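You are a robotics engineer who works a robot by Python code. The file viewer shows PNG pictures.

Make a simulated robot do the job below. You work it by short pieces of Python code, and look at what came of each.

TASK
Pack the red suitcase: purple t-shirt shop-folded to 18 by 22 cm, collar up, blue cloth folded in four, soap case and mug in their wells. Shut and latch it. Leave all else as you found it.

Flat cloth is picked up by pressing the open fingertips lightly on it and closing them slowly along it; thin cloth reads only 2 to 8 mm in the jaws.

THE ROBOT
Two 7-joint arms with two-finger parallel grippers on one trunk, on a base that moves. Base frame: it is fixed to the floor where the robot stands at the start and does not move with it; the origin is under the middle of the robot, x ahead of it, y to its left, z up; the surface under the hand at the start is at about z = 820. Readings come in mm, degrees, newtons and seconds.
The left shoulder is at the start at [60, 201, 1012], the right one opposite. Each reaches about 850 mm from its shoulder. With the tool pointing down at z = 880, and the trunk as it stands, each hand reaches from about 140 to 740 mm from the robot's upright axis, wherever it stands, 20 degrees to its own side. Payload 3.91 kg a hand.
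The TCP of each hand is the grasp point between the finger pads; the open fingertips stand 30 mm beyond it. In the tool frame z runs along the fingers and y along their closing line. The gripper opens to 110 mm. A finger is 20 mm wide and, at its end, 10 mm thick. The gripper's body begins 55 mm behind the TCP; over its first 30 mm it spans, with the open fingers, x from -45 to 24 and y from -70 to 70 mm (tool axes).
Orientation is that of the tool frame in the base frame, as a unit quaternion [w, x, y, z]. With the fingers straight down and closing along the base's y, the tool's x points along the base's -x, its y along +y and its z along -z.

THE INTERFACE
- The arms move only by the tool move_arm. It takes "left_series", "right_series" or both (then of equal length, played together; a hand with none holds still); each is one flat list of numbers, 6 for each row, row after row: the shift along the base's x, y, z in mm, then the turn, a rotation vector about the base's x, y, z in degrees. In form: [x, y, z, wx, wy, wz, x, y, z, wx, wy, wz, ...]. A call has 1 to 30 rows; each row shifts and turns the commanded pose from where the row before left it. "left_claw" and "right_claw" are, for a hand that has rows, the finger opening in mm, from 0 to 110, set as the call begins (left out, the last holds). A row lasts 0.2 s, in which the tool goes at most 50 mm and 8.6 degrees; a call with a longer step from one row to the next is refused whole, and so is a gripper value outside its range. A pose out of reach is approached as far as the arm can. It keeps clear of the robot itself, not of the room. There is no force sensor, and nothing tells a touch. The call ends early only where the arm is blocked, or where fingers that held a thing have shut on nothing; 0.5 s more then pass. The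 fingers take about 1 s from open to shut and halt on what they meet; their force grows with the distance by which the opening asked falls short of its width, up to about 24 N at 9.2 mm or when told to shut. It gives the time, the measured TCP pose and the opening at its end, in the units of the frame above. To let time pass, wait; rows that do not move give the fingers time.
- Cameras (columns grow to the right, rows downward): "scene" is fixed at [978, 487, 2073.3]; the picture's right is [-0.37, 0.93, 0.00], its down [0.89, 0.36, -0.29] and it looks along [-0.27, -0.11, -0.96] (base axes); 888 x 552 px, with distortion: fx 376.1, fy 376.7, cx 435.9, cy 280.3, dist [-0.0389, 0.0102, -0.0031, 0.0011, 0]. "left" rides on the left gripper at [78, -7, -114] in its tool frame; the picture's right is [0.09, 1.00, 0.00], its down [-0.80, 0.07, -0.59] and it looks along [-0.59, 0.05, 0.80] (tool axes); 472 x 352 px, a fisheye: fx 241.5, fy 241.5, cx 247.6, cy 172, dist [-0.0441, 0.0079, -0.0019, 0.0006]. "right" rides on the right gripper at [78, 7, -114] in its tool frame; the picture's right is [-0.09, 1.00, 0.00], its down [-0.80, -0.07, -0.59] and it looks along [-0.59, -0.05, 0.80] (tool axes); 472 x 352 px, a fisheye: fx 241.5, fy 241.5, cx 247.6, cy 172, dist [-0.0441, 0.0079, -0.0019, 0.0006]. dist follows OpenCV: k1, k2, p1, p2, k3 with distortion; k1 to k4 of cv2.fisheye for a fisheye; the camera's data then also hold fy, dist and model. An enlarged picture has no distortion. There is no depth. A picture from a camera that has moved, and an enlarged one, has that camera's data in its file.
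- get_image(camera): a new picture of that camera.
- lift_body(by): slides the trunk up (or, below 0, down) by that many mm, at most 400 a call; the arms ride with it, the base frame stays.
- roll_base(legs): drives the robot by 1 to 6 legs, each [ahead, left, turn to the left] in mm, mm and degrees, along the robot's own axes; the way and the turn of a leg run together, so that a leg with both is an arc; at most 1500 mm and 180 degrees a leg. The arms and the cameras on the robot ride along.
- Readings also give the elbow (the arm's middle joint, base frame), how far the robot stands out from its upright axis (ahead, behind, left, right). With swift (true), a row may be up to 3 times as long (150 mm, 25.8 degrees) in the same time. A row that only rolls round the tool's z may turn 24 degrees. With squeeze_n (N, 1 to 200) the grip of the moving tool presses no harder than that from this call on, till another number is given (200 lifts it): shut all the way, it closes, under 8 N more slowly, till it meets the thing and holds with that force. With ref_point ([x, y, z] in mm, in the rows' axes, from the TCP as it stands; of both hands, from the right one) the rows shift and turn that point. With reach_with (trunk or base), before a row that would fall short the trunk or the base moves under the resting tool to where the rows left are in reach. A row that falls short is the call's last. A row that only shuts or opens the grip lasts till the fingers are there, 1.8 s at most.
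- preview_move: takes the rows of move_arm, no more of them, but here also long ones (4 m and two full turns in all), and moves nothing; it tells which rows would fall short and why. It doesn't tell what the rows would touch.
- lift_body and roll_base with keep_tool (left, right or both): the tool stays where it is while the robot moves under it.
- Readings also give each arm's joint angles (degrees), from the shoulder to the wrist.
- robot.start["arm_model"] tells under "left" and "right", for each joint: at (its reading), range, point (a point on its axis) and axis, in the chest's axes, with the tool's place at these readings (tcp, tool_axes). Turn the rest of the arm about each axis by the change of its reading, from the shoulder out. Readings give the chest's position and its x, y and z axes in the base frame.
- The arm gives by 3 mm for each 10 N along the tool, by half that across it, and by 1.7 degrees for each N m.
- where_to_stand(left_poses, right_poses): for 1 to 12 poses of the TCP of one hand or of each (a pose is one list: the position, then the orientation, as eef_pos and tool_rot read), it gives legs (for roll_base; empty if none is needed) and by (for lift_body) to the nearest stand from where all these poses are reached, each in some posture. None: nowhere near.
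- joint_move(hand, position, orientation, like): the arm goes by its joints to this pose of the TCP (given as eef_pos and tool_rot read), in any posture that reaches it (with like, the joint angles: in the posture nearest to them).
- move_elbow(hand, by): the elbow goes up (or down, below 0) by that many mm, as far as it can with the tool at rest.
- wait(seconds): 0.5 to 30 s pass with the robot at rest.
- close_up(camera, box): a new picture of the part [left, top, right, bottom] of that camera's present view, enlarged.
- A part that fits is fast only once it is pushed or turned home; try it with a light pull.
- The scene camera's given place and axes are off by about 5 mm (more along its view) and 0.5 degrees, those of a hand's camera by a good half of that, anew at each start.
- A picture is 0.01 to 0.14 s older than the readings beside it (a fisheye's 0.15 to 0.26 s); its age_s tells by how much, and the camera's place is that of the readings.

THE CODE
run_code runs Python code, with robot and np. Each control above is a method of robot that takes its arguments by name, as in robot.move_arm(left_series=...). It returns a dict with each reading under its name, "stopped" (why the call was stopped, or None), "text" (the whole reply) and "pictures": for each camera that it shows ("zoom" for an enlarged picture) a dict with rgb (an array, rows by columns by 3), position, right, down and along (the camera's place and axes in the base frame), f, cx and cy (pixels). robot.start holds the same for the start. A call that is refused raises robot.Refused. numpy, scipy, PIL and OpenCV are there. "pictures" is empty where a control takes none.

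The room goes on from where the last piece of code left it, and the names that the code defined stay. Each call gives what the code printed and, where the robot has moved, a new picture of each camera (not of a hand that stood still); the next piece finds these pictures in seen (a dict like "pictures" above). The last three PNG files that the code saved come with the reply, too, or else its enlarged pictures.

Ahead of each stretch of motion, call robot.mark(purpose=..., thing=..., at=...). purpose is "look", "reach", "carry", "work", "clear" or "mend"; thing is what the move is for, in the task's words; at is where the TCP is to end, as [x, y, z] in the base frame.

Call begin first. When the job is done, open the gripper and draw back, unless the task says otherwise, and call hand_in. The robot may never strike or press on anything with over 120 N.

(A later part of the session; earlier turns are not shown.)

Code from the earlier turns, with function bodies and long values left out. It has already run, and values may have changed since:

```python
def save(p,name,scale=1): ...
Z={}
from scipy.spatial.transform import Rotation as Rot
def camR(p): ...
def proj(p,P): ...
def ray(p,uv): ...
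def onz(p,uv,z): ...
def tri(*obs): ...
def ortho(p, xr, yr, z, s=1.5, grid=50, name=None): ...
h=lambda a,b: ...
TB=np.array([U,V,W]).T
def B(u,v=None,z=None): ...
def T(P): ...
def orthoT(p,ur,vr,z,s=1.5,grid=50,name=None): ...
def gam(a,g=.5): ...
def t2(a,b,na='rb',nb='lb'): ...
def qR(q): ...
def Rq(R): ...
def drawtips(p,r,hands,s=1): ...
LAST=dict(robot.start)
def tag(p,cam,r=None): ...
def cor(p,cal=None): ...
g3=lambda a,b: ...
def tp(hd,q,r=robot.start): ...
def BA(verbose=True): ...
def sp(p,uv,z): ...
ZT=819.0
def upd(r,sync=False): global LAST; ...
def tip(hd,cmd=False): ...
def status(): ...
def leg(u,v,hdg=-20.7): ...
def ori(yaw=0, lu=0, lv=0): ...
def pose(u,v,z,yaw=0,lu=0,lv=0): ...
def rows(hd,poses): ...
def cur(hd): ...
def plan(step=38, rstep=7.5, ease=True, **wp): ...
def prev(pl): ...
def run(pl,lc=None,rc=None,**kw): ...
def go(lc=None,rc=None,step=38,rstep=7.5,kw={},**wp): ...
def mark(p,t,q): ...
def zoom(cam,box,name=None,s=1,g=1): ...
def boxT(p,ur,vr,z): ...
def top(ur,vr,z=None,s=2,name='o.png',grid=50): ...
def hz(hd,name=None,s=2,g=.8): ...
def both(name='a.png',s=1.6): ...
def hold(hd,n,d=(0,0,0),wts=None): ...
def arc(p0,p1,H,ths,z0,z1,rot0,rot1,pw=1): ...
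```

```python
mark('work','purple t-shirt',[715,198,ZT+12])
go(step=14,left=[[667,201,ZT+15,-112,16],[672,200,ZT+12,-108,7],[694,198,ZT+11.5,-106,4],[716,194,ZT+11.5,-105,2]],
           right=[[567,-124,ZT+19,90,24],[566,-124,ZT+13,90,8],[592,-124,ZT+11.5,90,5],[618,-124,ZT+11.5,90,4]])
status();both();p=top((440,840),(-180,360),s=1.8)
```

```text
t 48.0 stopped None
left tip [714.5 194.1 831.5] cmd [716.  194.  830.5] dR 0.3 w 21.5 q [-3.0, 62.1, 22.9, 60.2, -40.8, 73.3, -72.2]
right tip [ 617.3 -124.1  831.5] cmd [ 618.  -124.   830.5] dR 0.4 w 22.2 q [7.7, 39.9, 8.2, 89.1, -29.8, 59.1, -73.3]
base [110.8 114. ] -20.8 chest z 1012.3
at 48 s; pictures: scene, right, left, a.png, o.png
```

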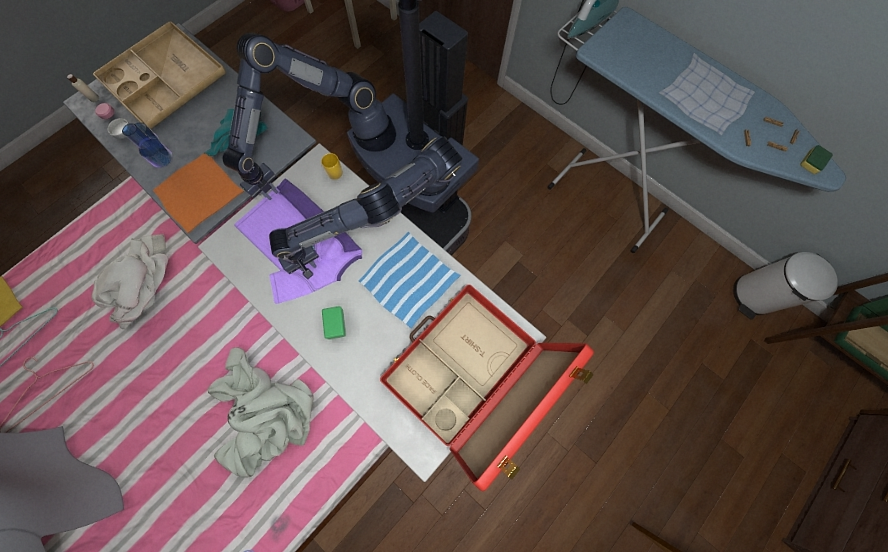

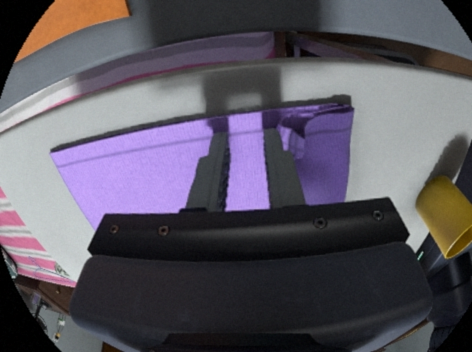

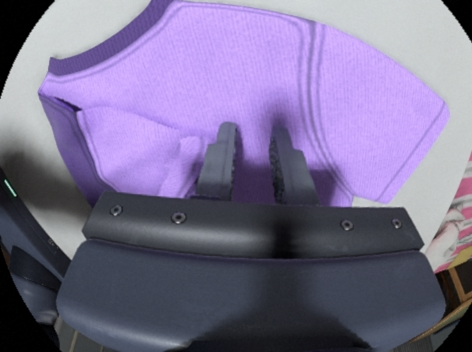

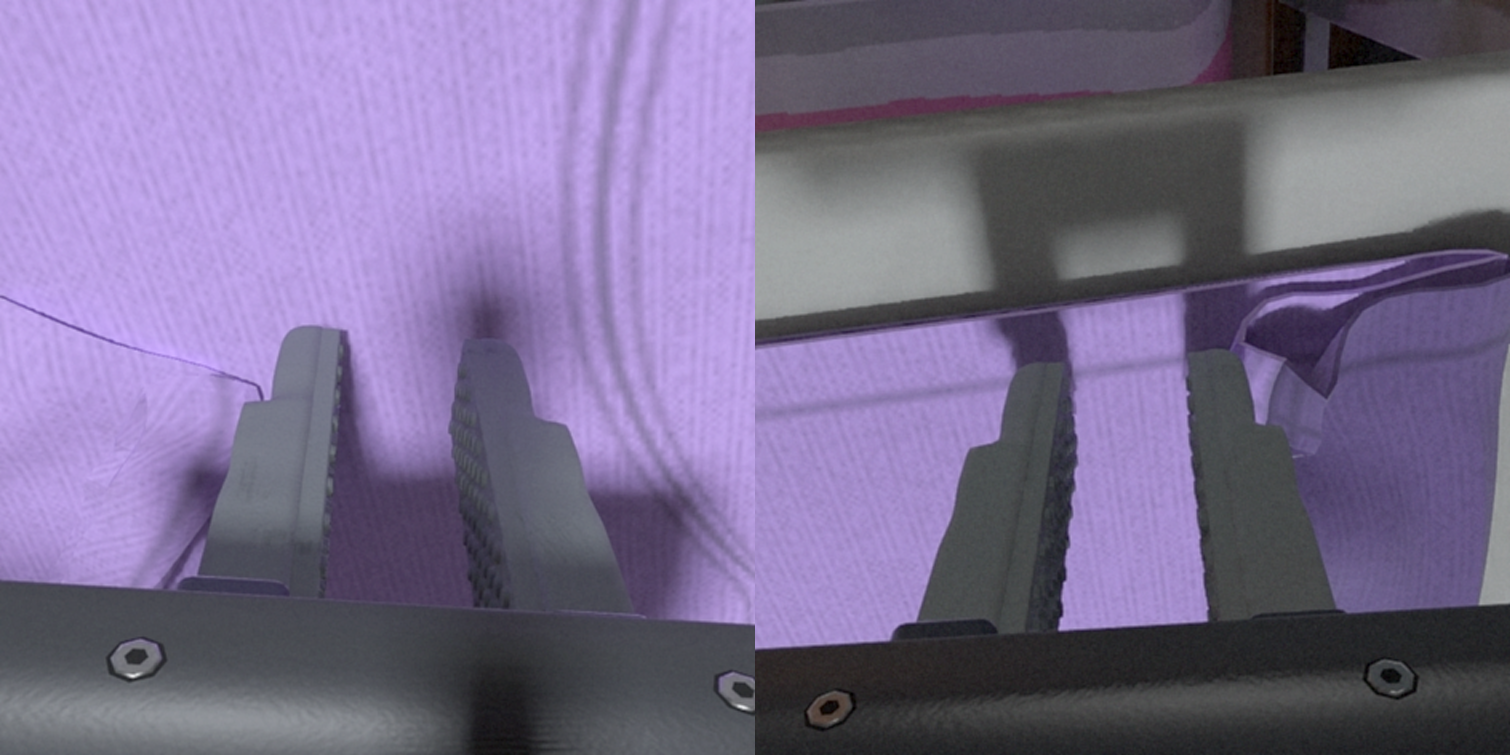

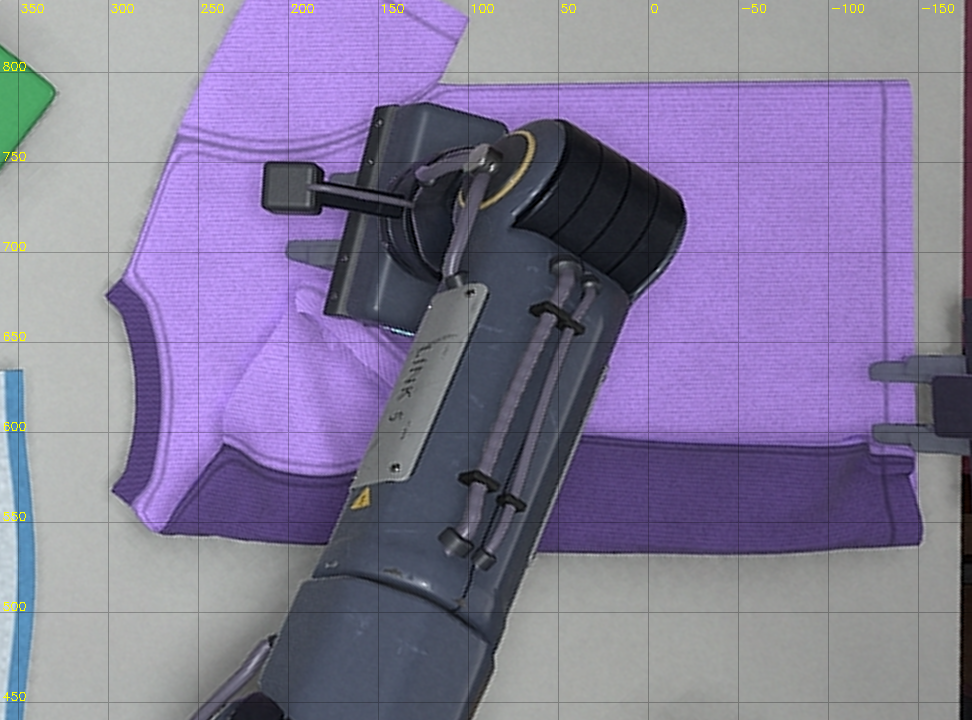

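```python
for z in (100,150,200,250): print('rail',z,sp(Z['lb'],h(437,458),z),sp(Z['lb2'],h(277,772),z),' base',onz(cor(Z['lb']),h(650,402),z),onz(cor(Z['rb']),h(350,413),z))
print('feet',sp(Z['lb'],h(483,424),40),sp(Z['lb2'],h(264,737),40))
def lean(yaw,a):
    # lean by a about the closing axis, away from the camera side
    y=np.radians(yaw);return [yaw,a*np.cos(y),a*np.sin(y)]
for du in (0,25,35):
  for yaw,a in [(-122,15),(-122,25),(-135,20),(-135,30)]:
    print(du,yaw,a,end=' ')
    r=robot.preview_move(left_series=rows('left',[pose(760,200,ZT+40,-110),pose(866-du,197,ZT,*lean(yaw,a))]));print(r['text'][:150])
r=robot.preview_move(right_series=rows('right',[pose(776,-124,ZT,90)]));print(r['text'][:150])
```

```text
rail 100 [ 436.8 -176.4  100. ] [423.6 971.1 100. ]  base [245.6  41.  100. ] [243.2 -59.1 100. ]
rail 150 [ 428.4 -155.4  150. ] [415.8 938.2 150. ]  base [249.8  46.7 150. ] [245.1 -60.1 150. ]
rail 200 [ 419.9 -134.5  200. ] [407.9 905.3 200. ]  base [254.   52.4 200. ] [247.1 -61.1 200. ]
rail 250 [ 411.5 -113.5  250. ] [400.1 872.4 250. ]  base [258.3  58.1 250. ] [249.  -62.1 250. ]
feet [ 364.  -134.9   40. ] [369.  906.5  40. ]
0 -122 15 left hand would fall short: row 2 (row 2: joint 4 at its end (1 is at the shoulder); short by 41.0 mm and 7.0 degrees; no clear posture reaches the la
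0 -122 25 left hand would fall short: row 2 (row 2: joint 4 at its end (1 is at the shoulder); short by 29.0 mm and 7.0 degrees; no clear posture reaches the la
0 -135 20 left hand would fall short: row 2 (row 2: joint 4 at its end (1 is at the shoulder); short by 11.0 mm and 3.0 degrees; no clear posture reaches the la
0 -135 30 every row is in reach
25 -122 15 left hand would fall short: row 2 (row 2: joint 4 at its end (1 is at the shoulder); short by 8.0 mm and 2.0 degrees; no clear posture reaches the las
25 -122 25 every row is in reach
25 -135 20 every row is in reach
25 -135 30 every row is in reach
35 -122 15 every row is in reach
35 -122 25 every row is in reach
35 -135 20 every row is in reach
35 -135 30 every row is in reach
every row is in reach
at 48 s; pictures: scene
```

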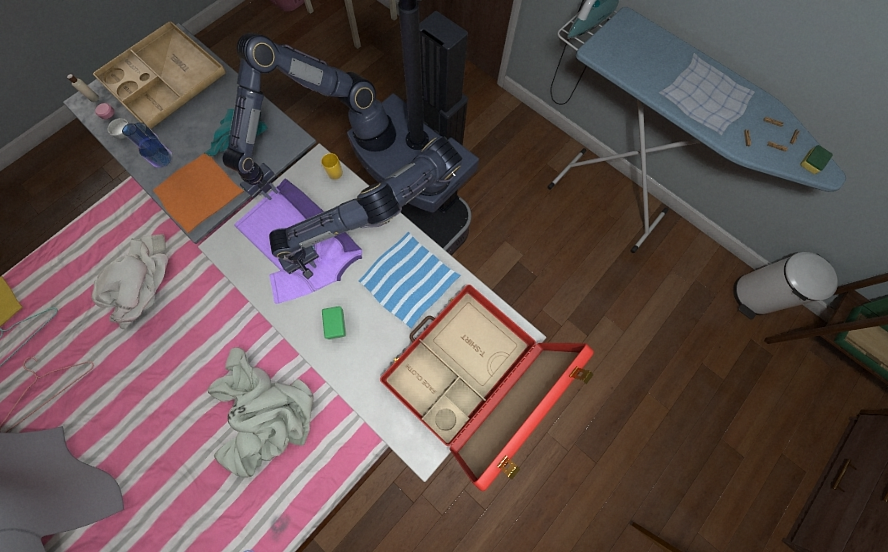

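```python
mark('reach','purple t-shirt',[866,198,ZT+25])
go(32,32,left=[[745,196,ZT+32,-112,-2,-3],[830,198,ZT+30,*lean(-124,18)]],right=[[645,-124,ZT+30,90,2],[742,-124,ZT+28,90]])
r=upd(robot.roll_base(legs=[leg(144,116)]),True);status()
a,b=both();p=top((440,940),(-180,360),s=1.8)
save(np.hstack([orthoT(cor(a),(760,940),(90,270),ZT+5,4,20),orthoT(cor(b),(680,860),(-190,-10),ZT+5,4,20)]),'b.png')
```

```text
t 52.6 stopped stopped in leg 1: the robot was blocked (the scanner: something stands in the base's way); the commanded pose is now the measured one
left tip [832.6 198.2 849.4] cmd [832.6 198.2 849.4] dR 0.0 w 32.5 q [-14.5, 80.9, 16.4, 20.1, -53.1, 83.7, -99.8]
right tip [ 745.1 -124.   847.3] cmd [ 745.1 -124.   847.3] dR 0.0 w 32.2 q [5.4, 54.8, 9.1, 57.2, -29.1, 70.9, -79.8]
base [118.  117.6] -20.7 chest z 1012.3
at 53 s; pictures: scene, right, left, a.png, o.png, b.png
```

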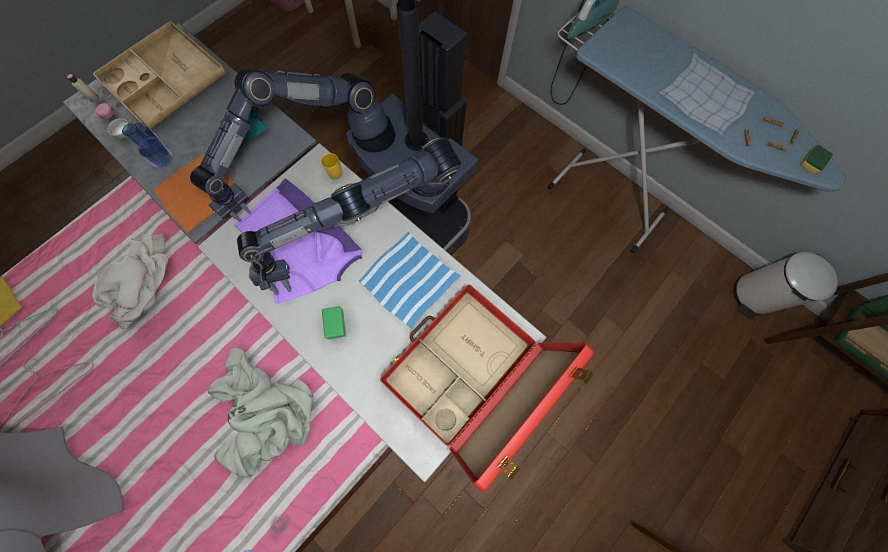

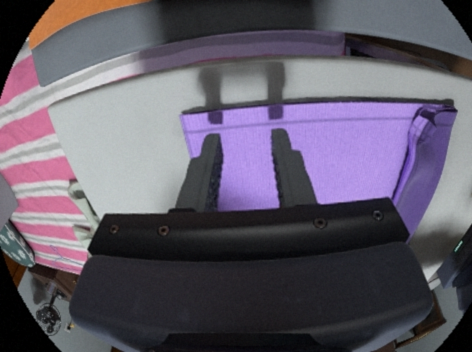

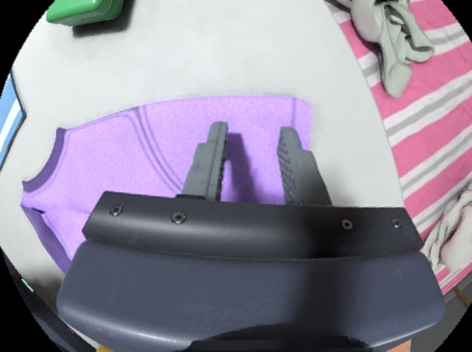

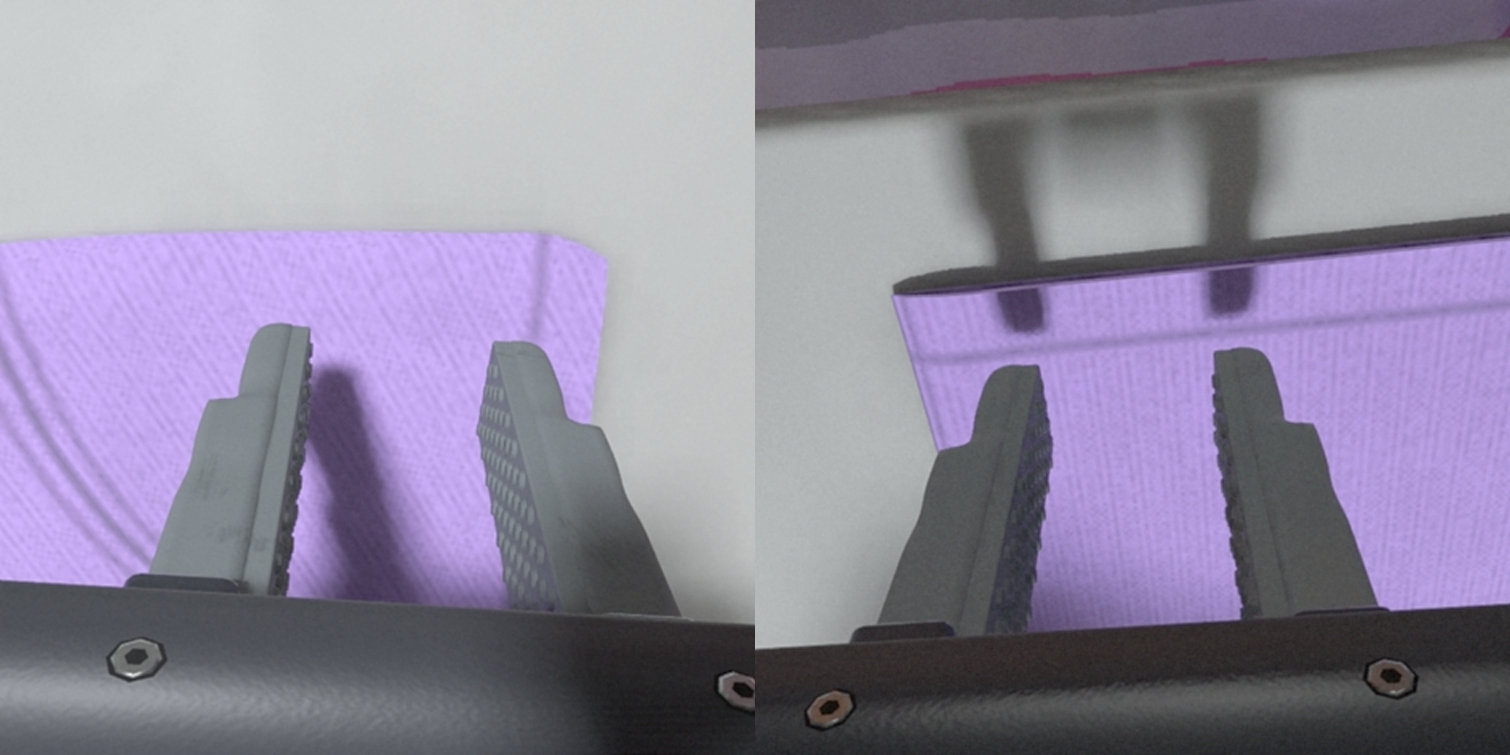

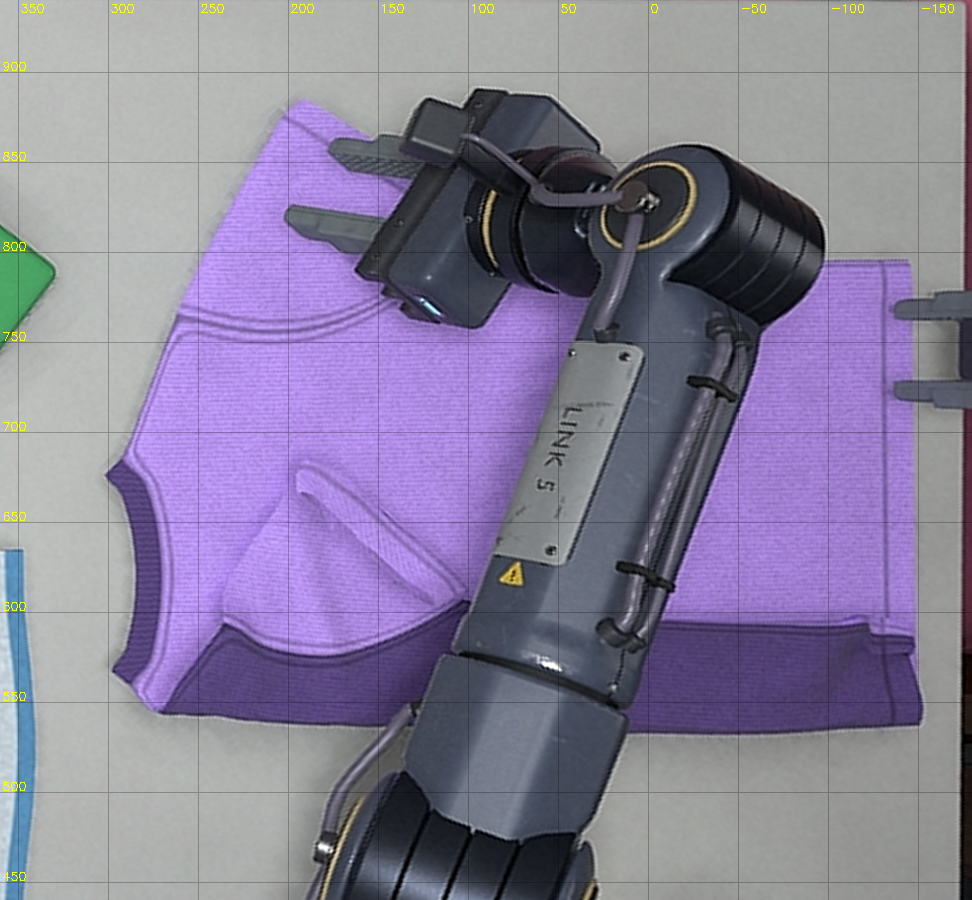

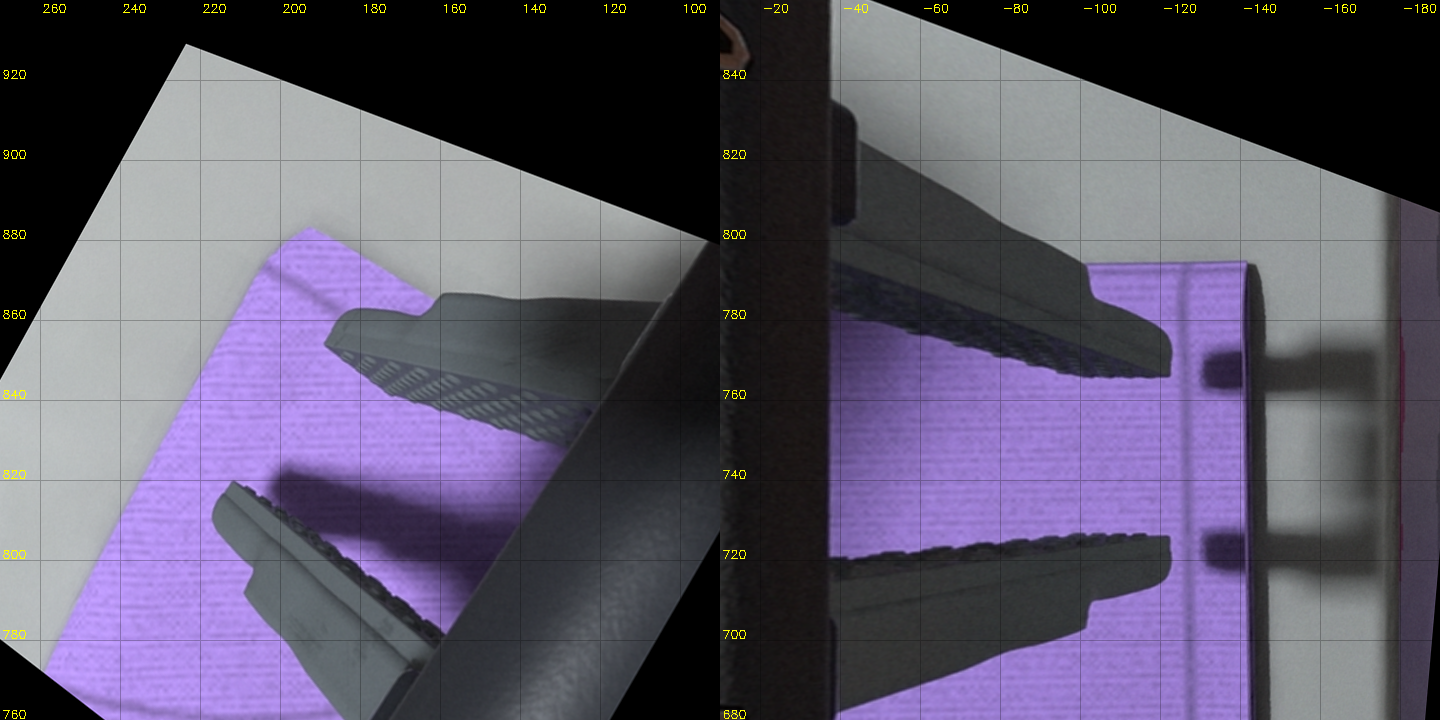

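```python
for yaw,a in [(-126,26),(-130,20),(-130,24),(-130,28),(-135,18),(-135,22),(-135,26)]:
    print(yaw,a,end=' ')
    r=robot.preview_move(left_series=rows('left',[pose(862,208,ZT+20,*lean(yaw,a)),pose(862,208,ZT+4,*lean(yaw,a))]));print(r['text'][:130])
```

```text
-126 26 every row is in reach
-130 20 left hand would fall short: row 1 (row 1: joint 4 at its end (1 is at the shoulder); short by 7.0 mm and 1.0 degrees; no clear pos
-130 24 every row is in reach
-130 28 every row is in reach
-135 18 every row is in reach
-135 22 every row is in reach
-135 26 every row is in reach
at 53 s; pictures: scene
```

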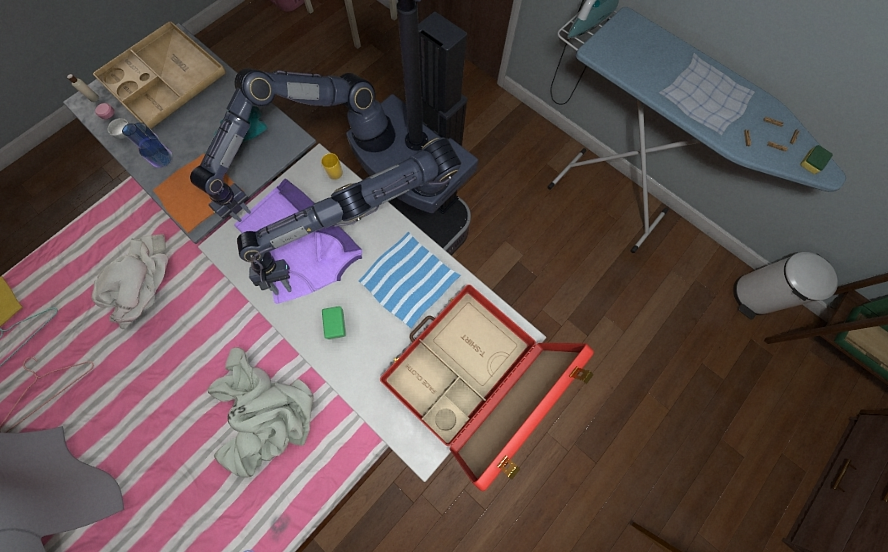

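```python
mark('work','purple t-shirt',[861,206,ZT+4])
LL=lean(-135,21)
go(30,30,step=16,left=[[856,204,ZT+22,*lean(-133,21)],[861,205,ZT+12,*LL],[861,205,ZT+4,*LL]],right=[[770,-126,ZT+22,90],[775,-126,ZT+10,90],[775,-126,ZT+1,90]]);status()
n=np.array([-.707,.707,0])
run(dict(left=hold('left',2,n*6,[.3,.7]),right=hold('right',2,(-6,0,0),[.3,.7])),18,18)
run(dict(left=hold('left',3,n*6,[.3,.5,.2]),right=hold('right',3,(-6,0,0),[.3,.5,.2])),0,0)
status();both();p=top((440,940),(-180,360),s=1.8)
```

```text
t 53.7 stopped None
left tip [861.2 204.9 825.5] cmd [861. 205. 823.] dR 0.3 w 29.5 q [-13.6, 85.8, 15.9, 14.2, -54.3, 78.3, -112.5]
right tip [ 775.  -126.4  822.9] cmd [ 775. -126.  820.] dR 0.1 w 29.2 q [5.3, 62.5, 8.7, 46.4, -29.3, 73.0, -82.2]
base [118.  117.6] -20.7 chest z 1012.6
t 55.6 stopped None
left tip [853.3 212.6 825.5] cmd [852.5 213.5 823. ] dR 0.2 w 3.4 q [-11.9, 80.5, 15.4, 25.0, -54.7, 74.6, -108.6]
right tip [ 764. -126.  823.] cmd [ 763. -126.  820.] dR 0.3 w 2.4 q [5.7, 59.9, 8.6, 51.4, -29.4, 70.6, -81.1]
base [118.  117.6] -20.7 chest z 1012.3
at 56 s; pictures: scene, right, left, a.png, o.png
```

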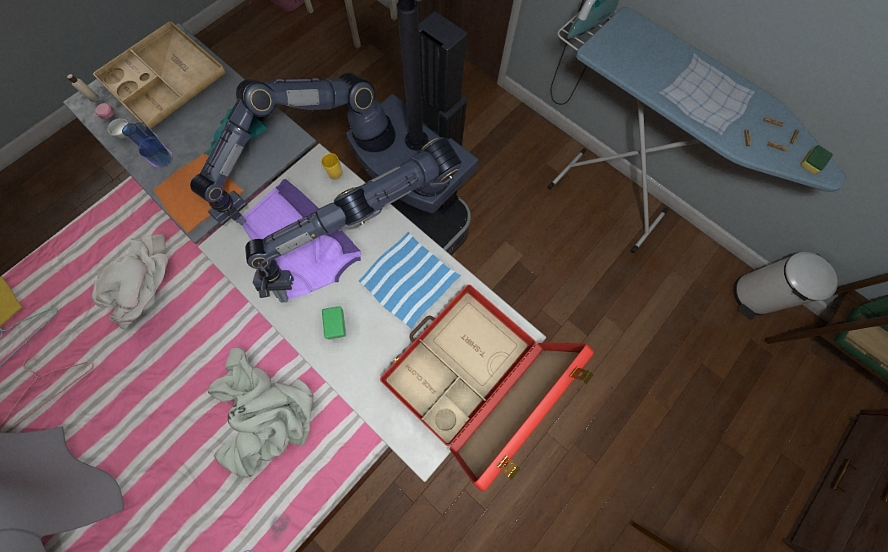

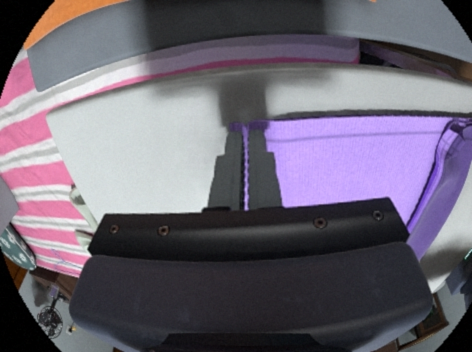

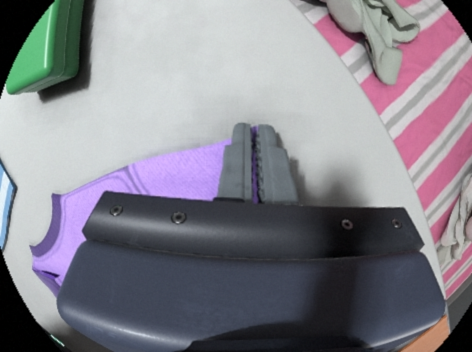

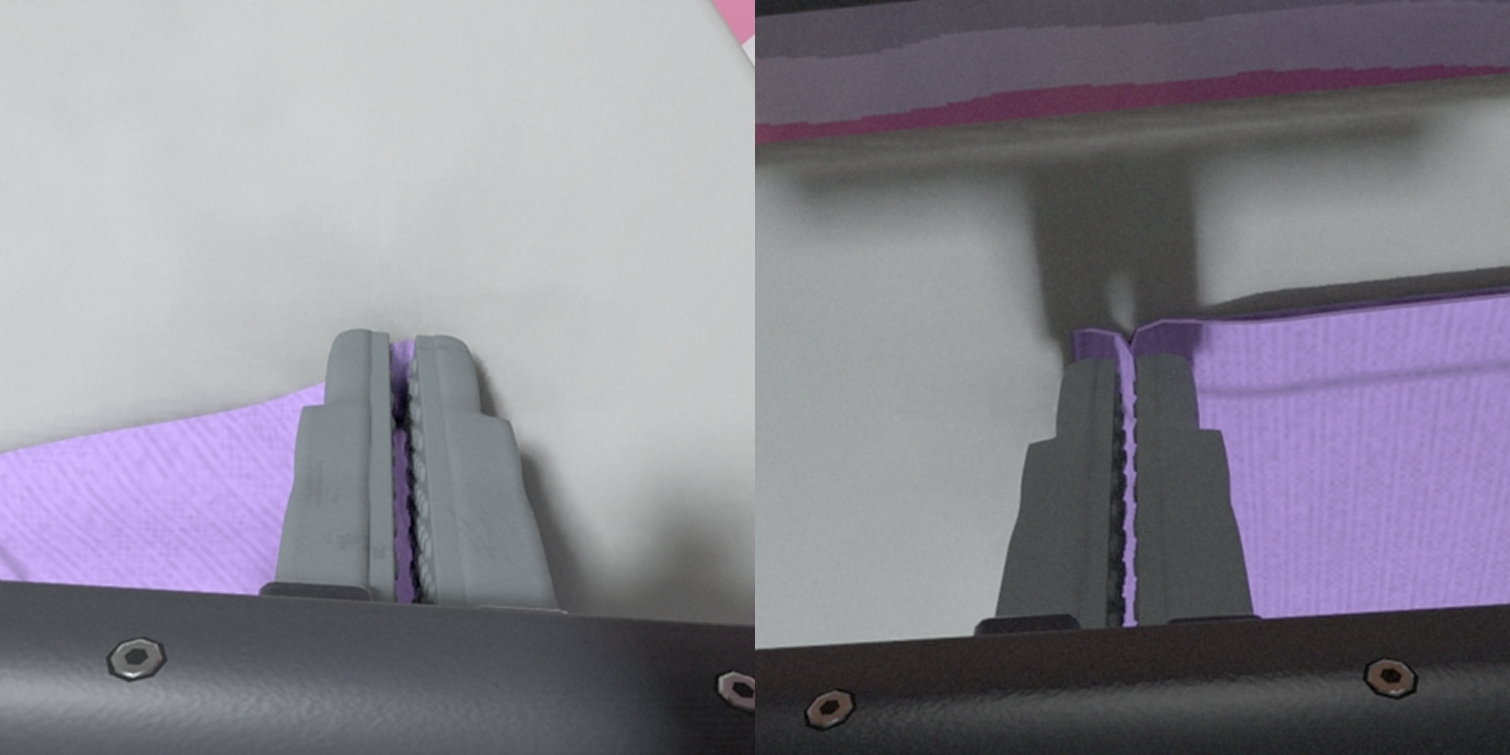

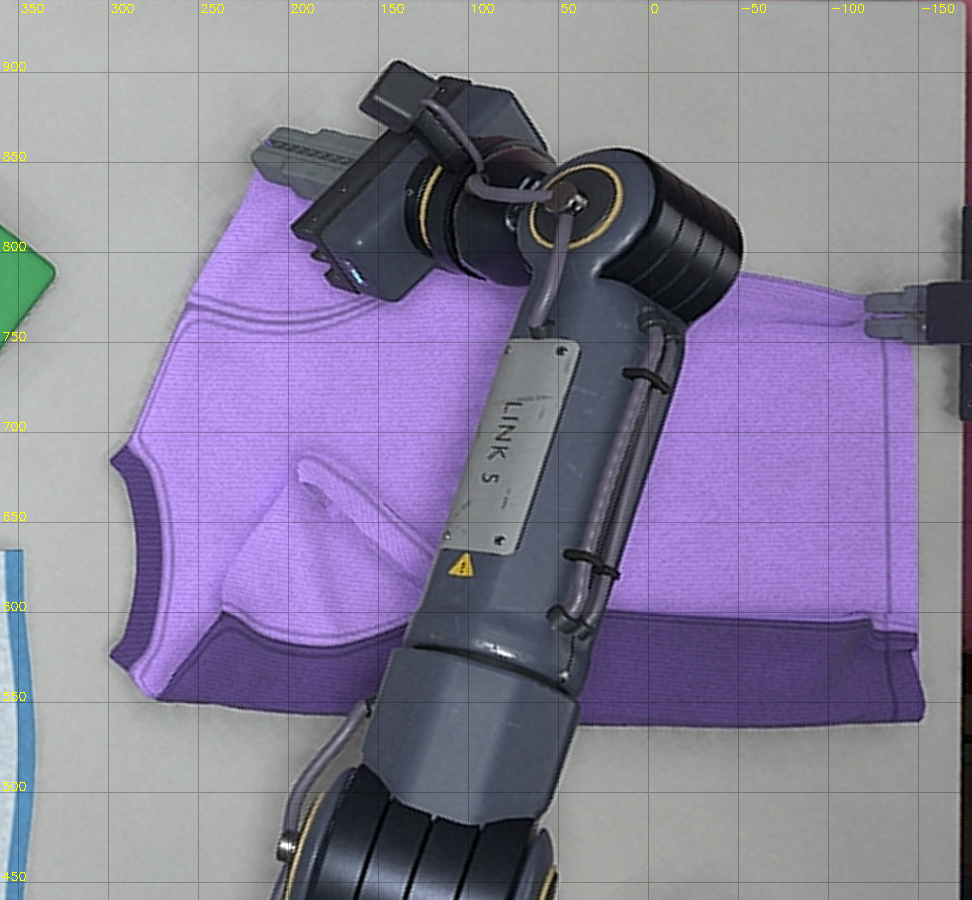

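```python
mark('work','purple t-shirt',[600,204,ZT+14])
f=722
AL=[[f+122,212,ZT+30,-130,-14,-13],[f+100,212,ZT+62,-122,-14,-10],[f+68,212,ZT+86,-112,-15,-7],[f+37,212,ZT+99,-102,-17,-4],[f,212,ZT+104,-92,-20,-1],[f-40,211,ZT+95,-82,-24,0],[f-75,209,ZT+72,-73,-28,0],[f-94,207,ZT+50,-68,-31,0]]
AR=[[760,-126,ZT+12,90,-3],[753,-126,ZT+22,90,-7],[743,-126,ZT+30,90,-12],[732,-126,ZT+35,90,-17],[720,-126,ZT+37,90,-22],[708,-126,ZT+35,90,-27],[698,-126,ZT+30,90,-32],[692,-126,ZT+25,90,-35]]
pl=plan(step=28,left=AL,right=AR);r=prev(pl)
if 'every row' in r['text']: run(pl)
status();both();p=top((440,940),(-180,360),s=1.8)
```

```text
12 rows: every row is in reach
t 59.2 stopped None
left tip [628.2 206.8 869.3] cmd [628. 207. 869.] dR 0.3 w 3.4 q [-24.0, 33.2, -4.2, 115.0, -75.1, 25.7, 15.4]
right tip [ 691.7 -125.8  844.4] cmd [ 692. -126.  844.] dR 0.1 w 1.9 q [-13.9, 35.5, -23.6, 108.4, -54.8, 2.8, -43.6]
base [118.  117.6] -20.7 chest z 1012.5
at 60 s; pictures: scene, right, left, a.png, o.png
```

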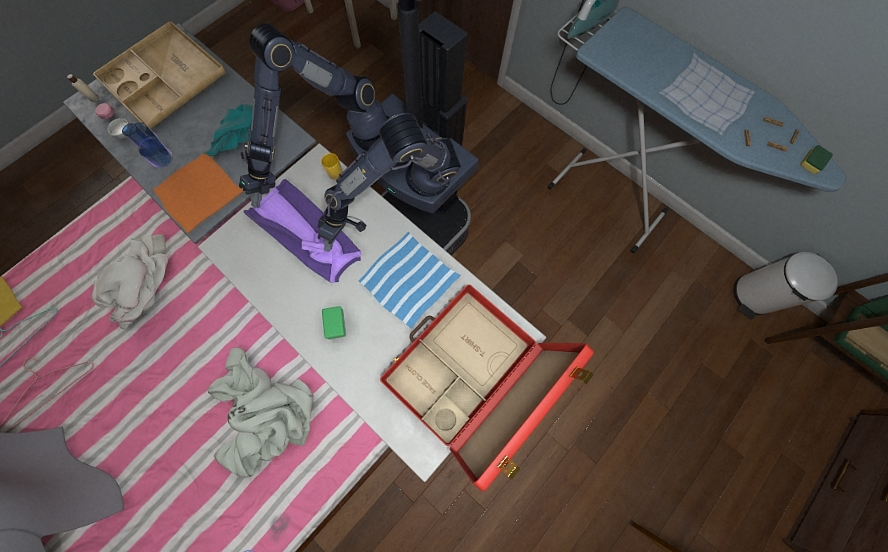

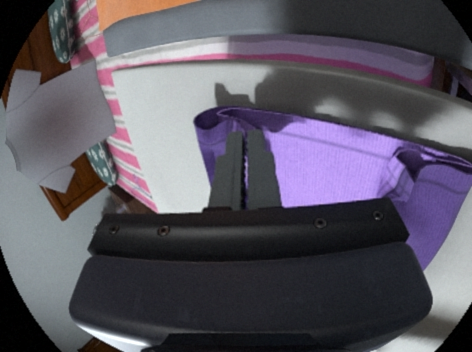

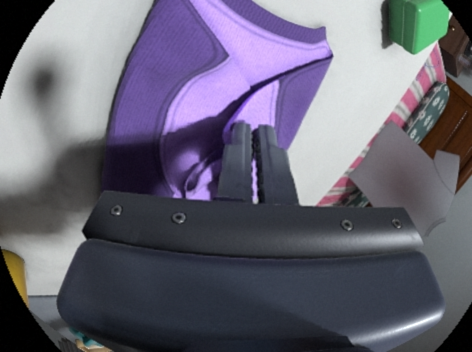

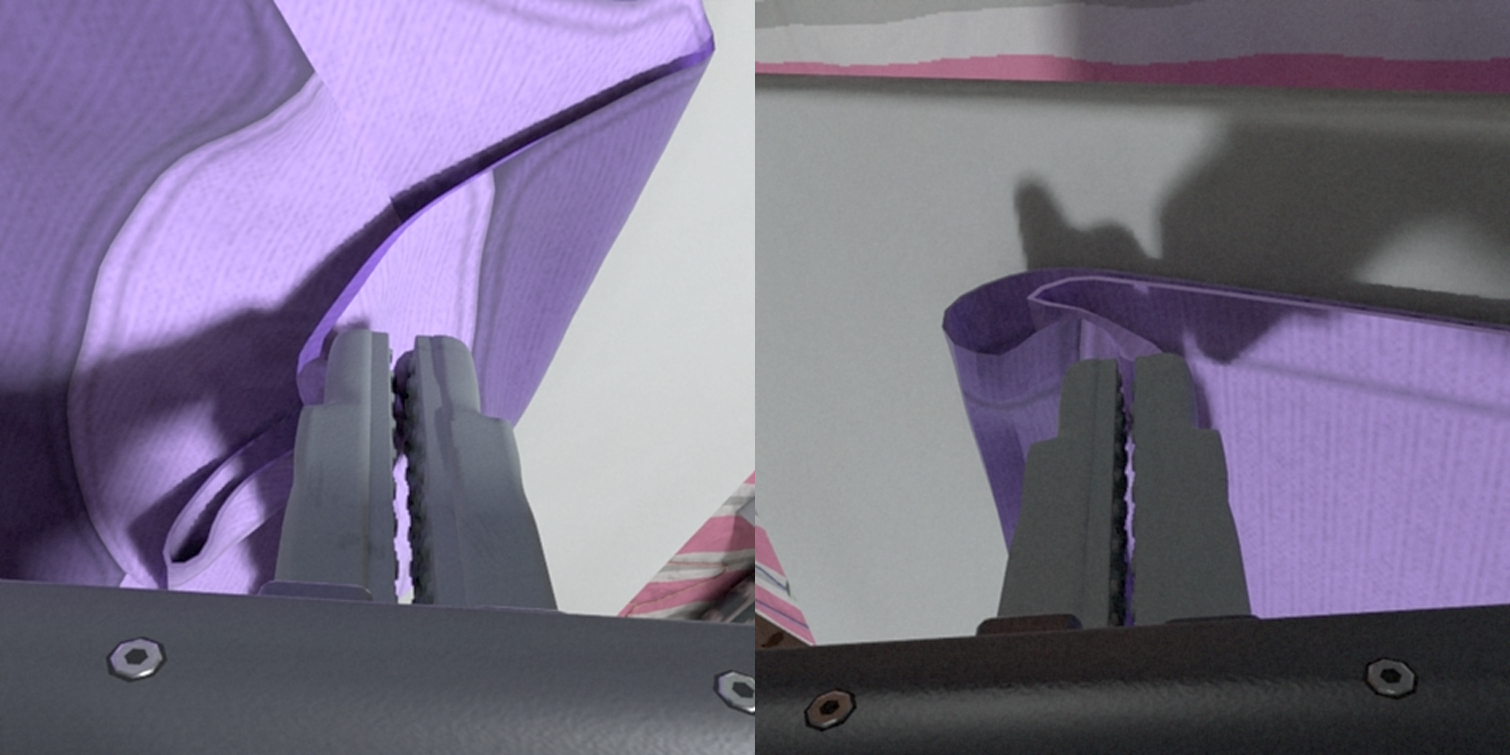

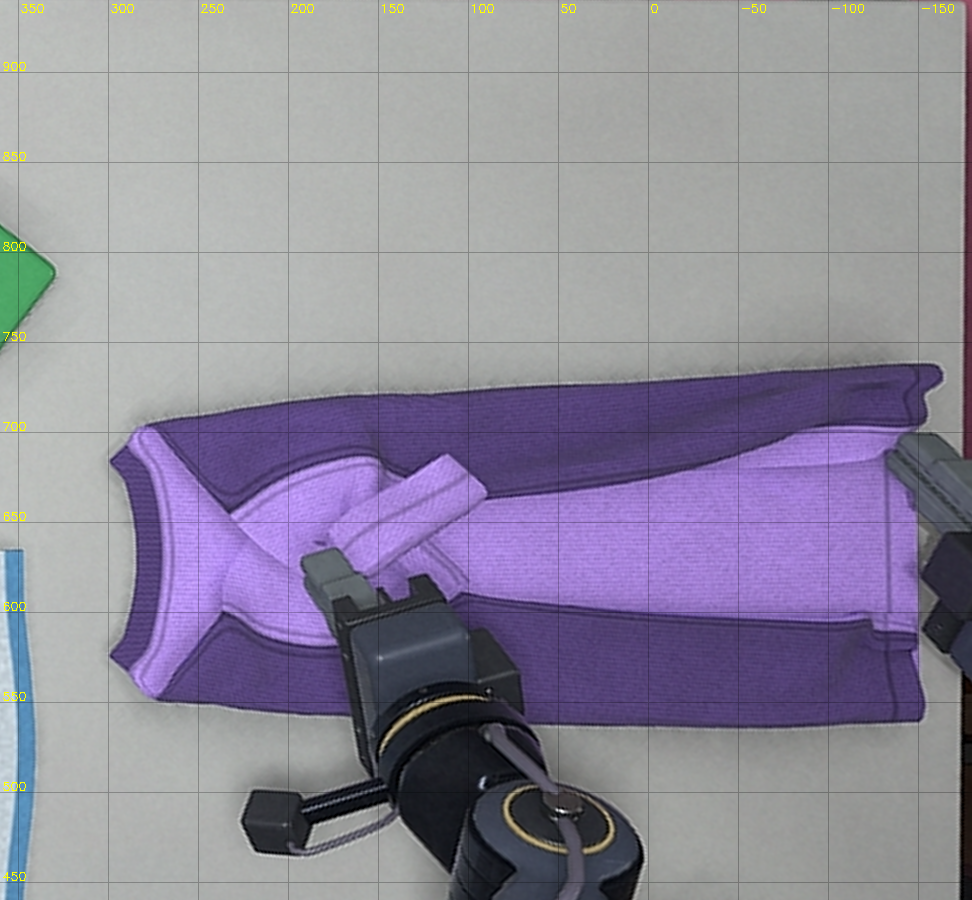

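```python
go(step=18,left=[[614,205,ZT+32,-64,-33,0],[603,204,ZT+18,-62,-33,0]],right=[[679,-126,ZT+19,90,-35],[668,-126,ZT+14,90,-35]])
run(dict(left=hold('left',2,(-2,0,4)),right=hold('right',2,(-2,0,5))),22,26)
status();both();p=top((440,840),(-180,360),s=1.8)
```

```text
t 64.8 stopped None
left tip [601.5 204.  841.4] cmd [601. 204. 841.] dR 0.4 w 22.4 q [-29.3, 35.9, -9.6, 122.2, -98.8, 22.9, 49.1]
right tip [ 665.9 -125.4  838.2] cmd [ 666. -126.  838.] dR 0.2 w 25.9 q [-21.8, 36.0, -33.9, 114.0, -53.3, -3.5, -42.4]
base [118.  117.6] -20.7 chest z 1012.5
at 65 s; pictures: scene, right, left, a.png, o.png
```

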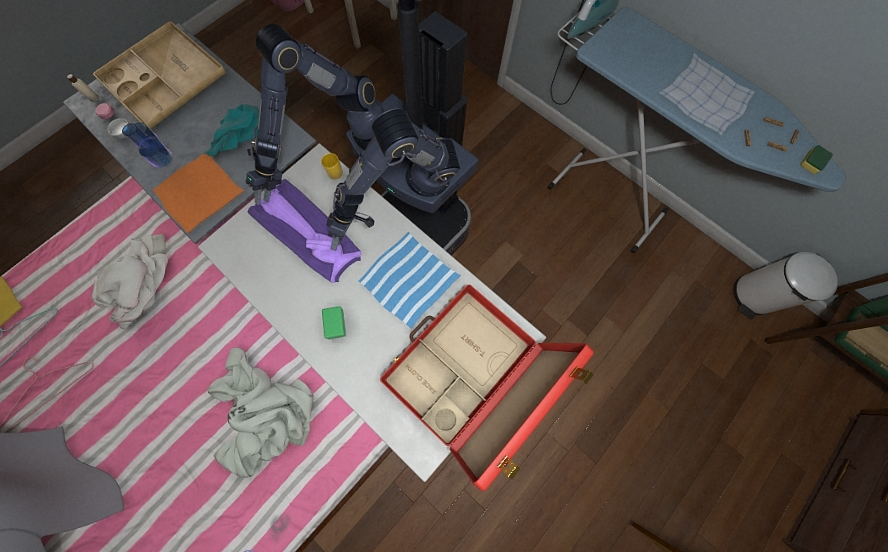

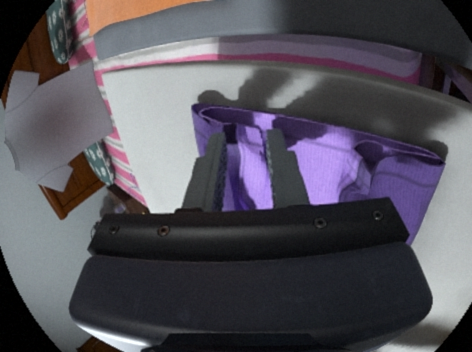

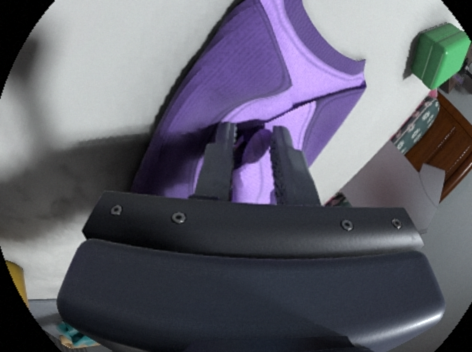

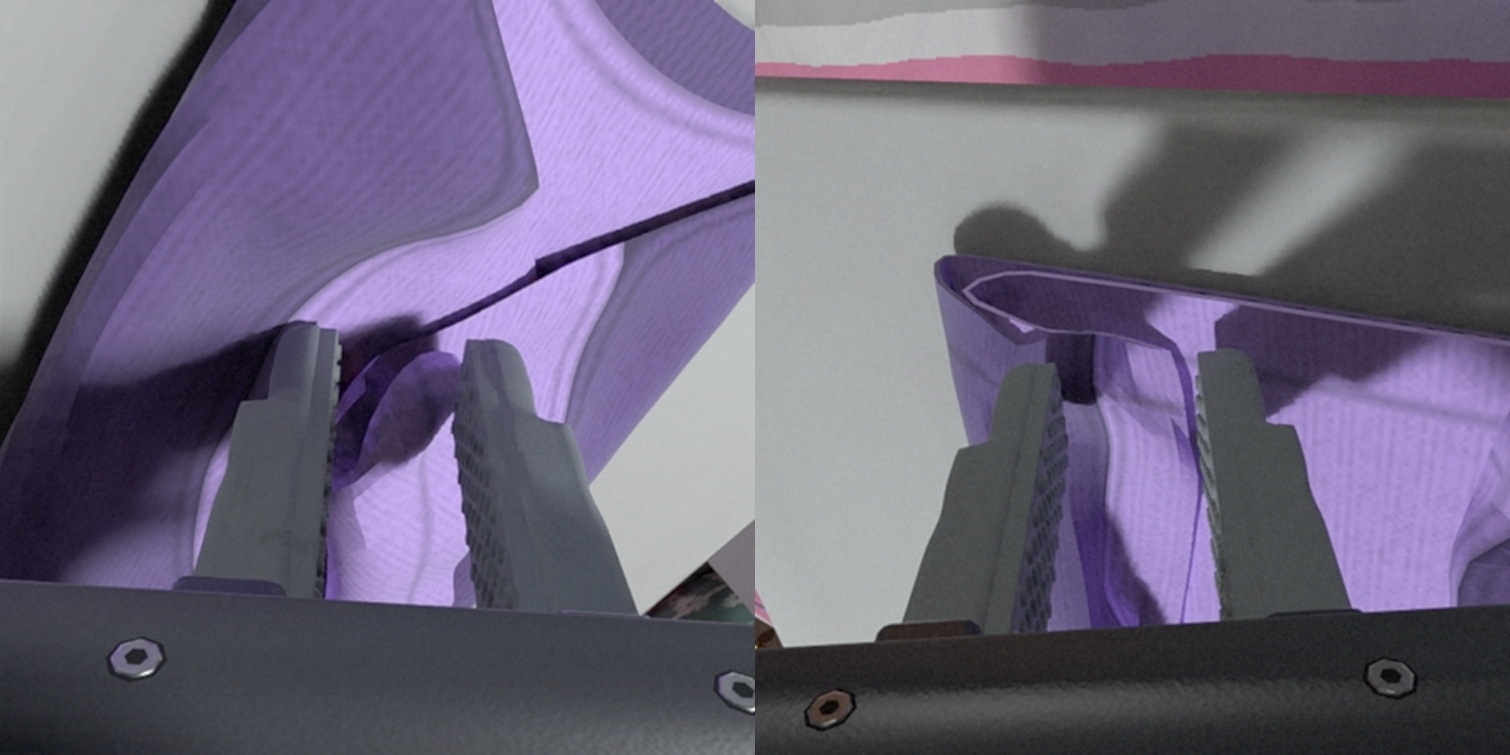

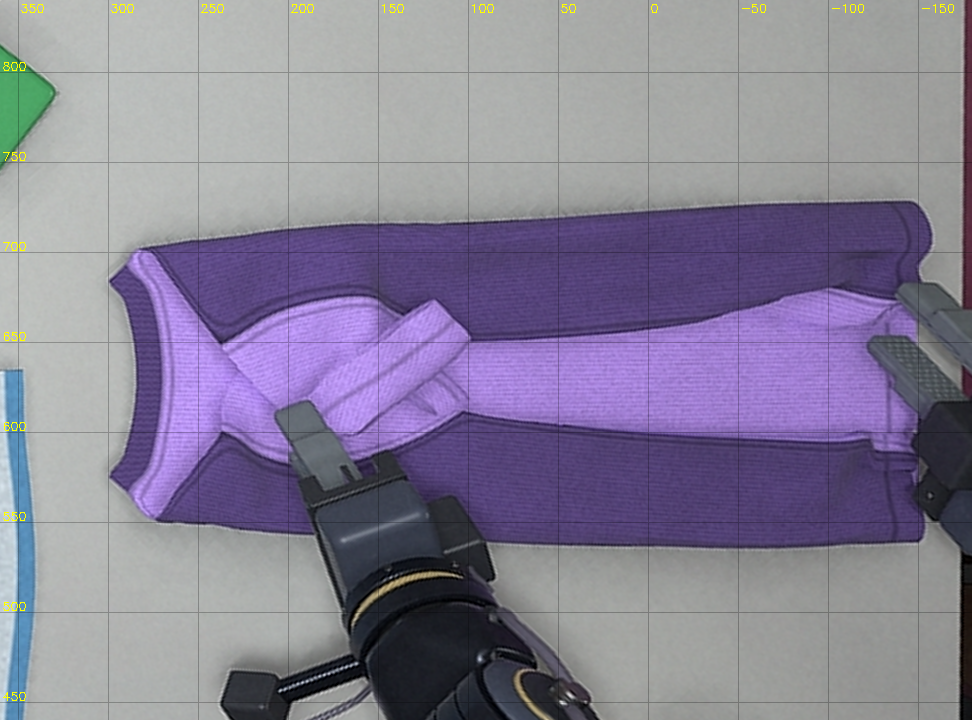

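```python
def pv(L,R,du=0,dv=0,n=400):
    a={}
    if L: a['left_series']=rows('left',[pose(w[0]-du,w[1]-dv,*w[2:]) for w in L])
    if R: a['right_series']=rows('right',[pose(w[0]-du,w[1]-dv,*w[2:]) for w in R])
    try: r=robot.preview_move(**a);print(r['text'][:n])
    except robot.Refused as e: print('refused',e)
L=[[590,220,ZT+70,-40,-20,0],[563,260,ZT+40,0,-15,0],[563,260,ZT+5,0,-15,0],[563,170,ZT+110,0,-15,0],[563,75,ZT+175,0,-15,0],[563,-10,ZT+100,0,-15,0],[563,-95,ZT+20,0,-15,0],[563,-120,ZT+10,0,-15,0]]
R=[[660,-60,ZT+70,110,-10,0],[692,260,ZT+40,175,0,0],[692,260,ZT+5,179,0,0],[692,170,ZT+110,179,0,-5],[692,75,ZT+175,179,0,-12],[692,-10,ZT+100,179,0,-20],[692,-95,ZT+20,179,0,-25],[692,-120,ZT+10,179,0,0]]
pv(L,R,n=900)
for du,dv in[(-30,-60),(-40,-120)]: pv(L,R,du,dv,900)
```

```text
every row is in reach
right hand would fall short: row 2, 3, 4 (row 2: joint 4 at its end (1 is at the shoulder); short by 41.0 mm and 8.0 degrees; another posture of the arm reaches the last pose; with reach_with the robot looks for a place from which the rows are in reach)
right hand would fall short: row 2, 3, 4, 5 (row 2: joint 4 at its end (1 is at the shoulder); short by 97.0 mm and 19.0 degrees; another posture of the arm reaches the last pose; with reach_with the robot looks for a place from which the rows are in reach)
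at 65 s; pictures: scene
```

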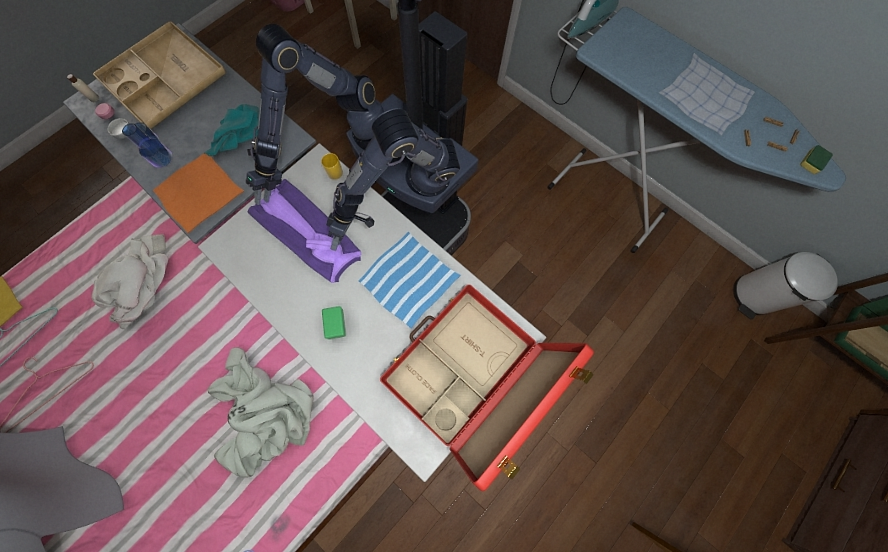

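```python
pv([[600,100,ZT+60,0]],[[640,100,ZT+60,179]],n=500)
pv([[563,100,ZT+60,0],[563,-120,ZT+10,0]],[[692,100,ZT+60,179],[692,-120,ZT+10,179]],n=500)
pv([[563,100,ZT+60,0],[563,-120,ZT+10,0]],[[692,100,ZT+60,179],[662,-120,ZT+10,179]],n=500)
AM=robot.start['arm_model']
def fk(hd,q):
    m=AM[hd];R=np.eye(3);t=np.zeros(3);pts=[];axs=[]
    for i in range(7):
        p=R@np.array(m['point'][i])+t;a=R@np.array(m['axis'][i]);pts.append(p);axs.append(a)
        Ri=Rot.from_rotvec(a/np.linalg.norm(a)*np.radians(q[i]-m['at'][i])).as_matrix()
        R=Ri@R;t=Ri@(t-p)+p
    return np.array(pts),np.array(axs),R@np.array(m['tcp'])+t,R@np.array(m['tool_axes']).T
def chest(): return np.array(LAST['chest position']),np.array(LAST['chest axes']).T
def armT(hd,q=None):
    c,A=chest();pts,axs,P,R=fk(hd,q if q is not None else LAST[hd+'_joint angles'])
    return T(pts@A.T+c),T(A@P+c),TB.T@A@R
for hd in('left','right'):
    pts,P,R=armT(hd);print(hd,pts[[1,3,5]],P,T(LAST[hd+'_eef_pos']))
```

```text
left hand would fall short: row 1 (row 1: the arm would meet the other arm; short by 16.0 mm and 10.0 degrees; another posture of the arm reaches the last pose; with reach_with the robot looks for a place from which the rows are in reach)
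right hand would fall short: row 1 (row 1: the arm would meet the other arm; short by 36.0 mm and 15.0 degrees; another posture of the arm reaches the last pose; with reach_with the robot looks for a place from which the rows are in reach)
left hand would fall short: row 2 (row 2: the arm would meet the other arm; short by 71.0 mm and 0.0 degrees; no clear posture reaches the last pose from here; it does with the base -71.0 mm ahead and -71.0 to the left; with reach_with the robot looks for a place from which the rows are in reach)
left hand would fall short: row 2 (row 2: the arm would meet the other arm; short by 127.0 mm and 0.0 degrees; no clear posture reaches the last pose from here; it does with the base -71.0 mm ahead and -71.0 to the left; with reach_with the robot looks for a place from which the rows are in reach)
left [[ 179.   317.8 1012.7]
 [ 352.   320.1 1303.2]
 [ 472.1  205.5 1039.1]] [584.  204.4 867.3] [585.2 204.2 866.6]
right [[ 178.2  -85.  1012.6]
 [ 362.8 -109.9 1294.6]
 [ 530.  -125.1 1031.8]] [ 647.1 -126.   863.5] [ 648.8 -125.4  862.8]
at 65 s; pictures: scene
```

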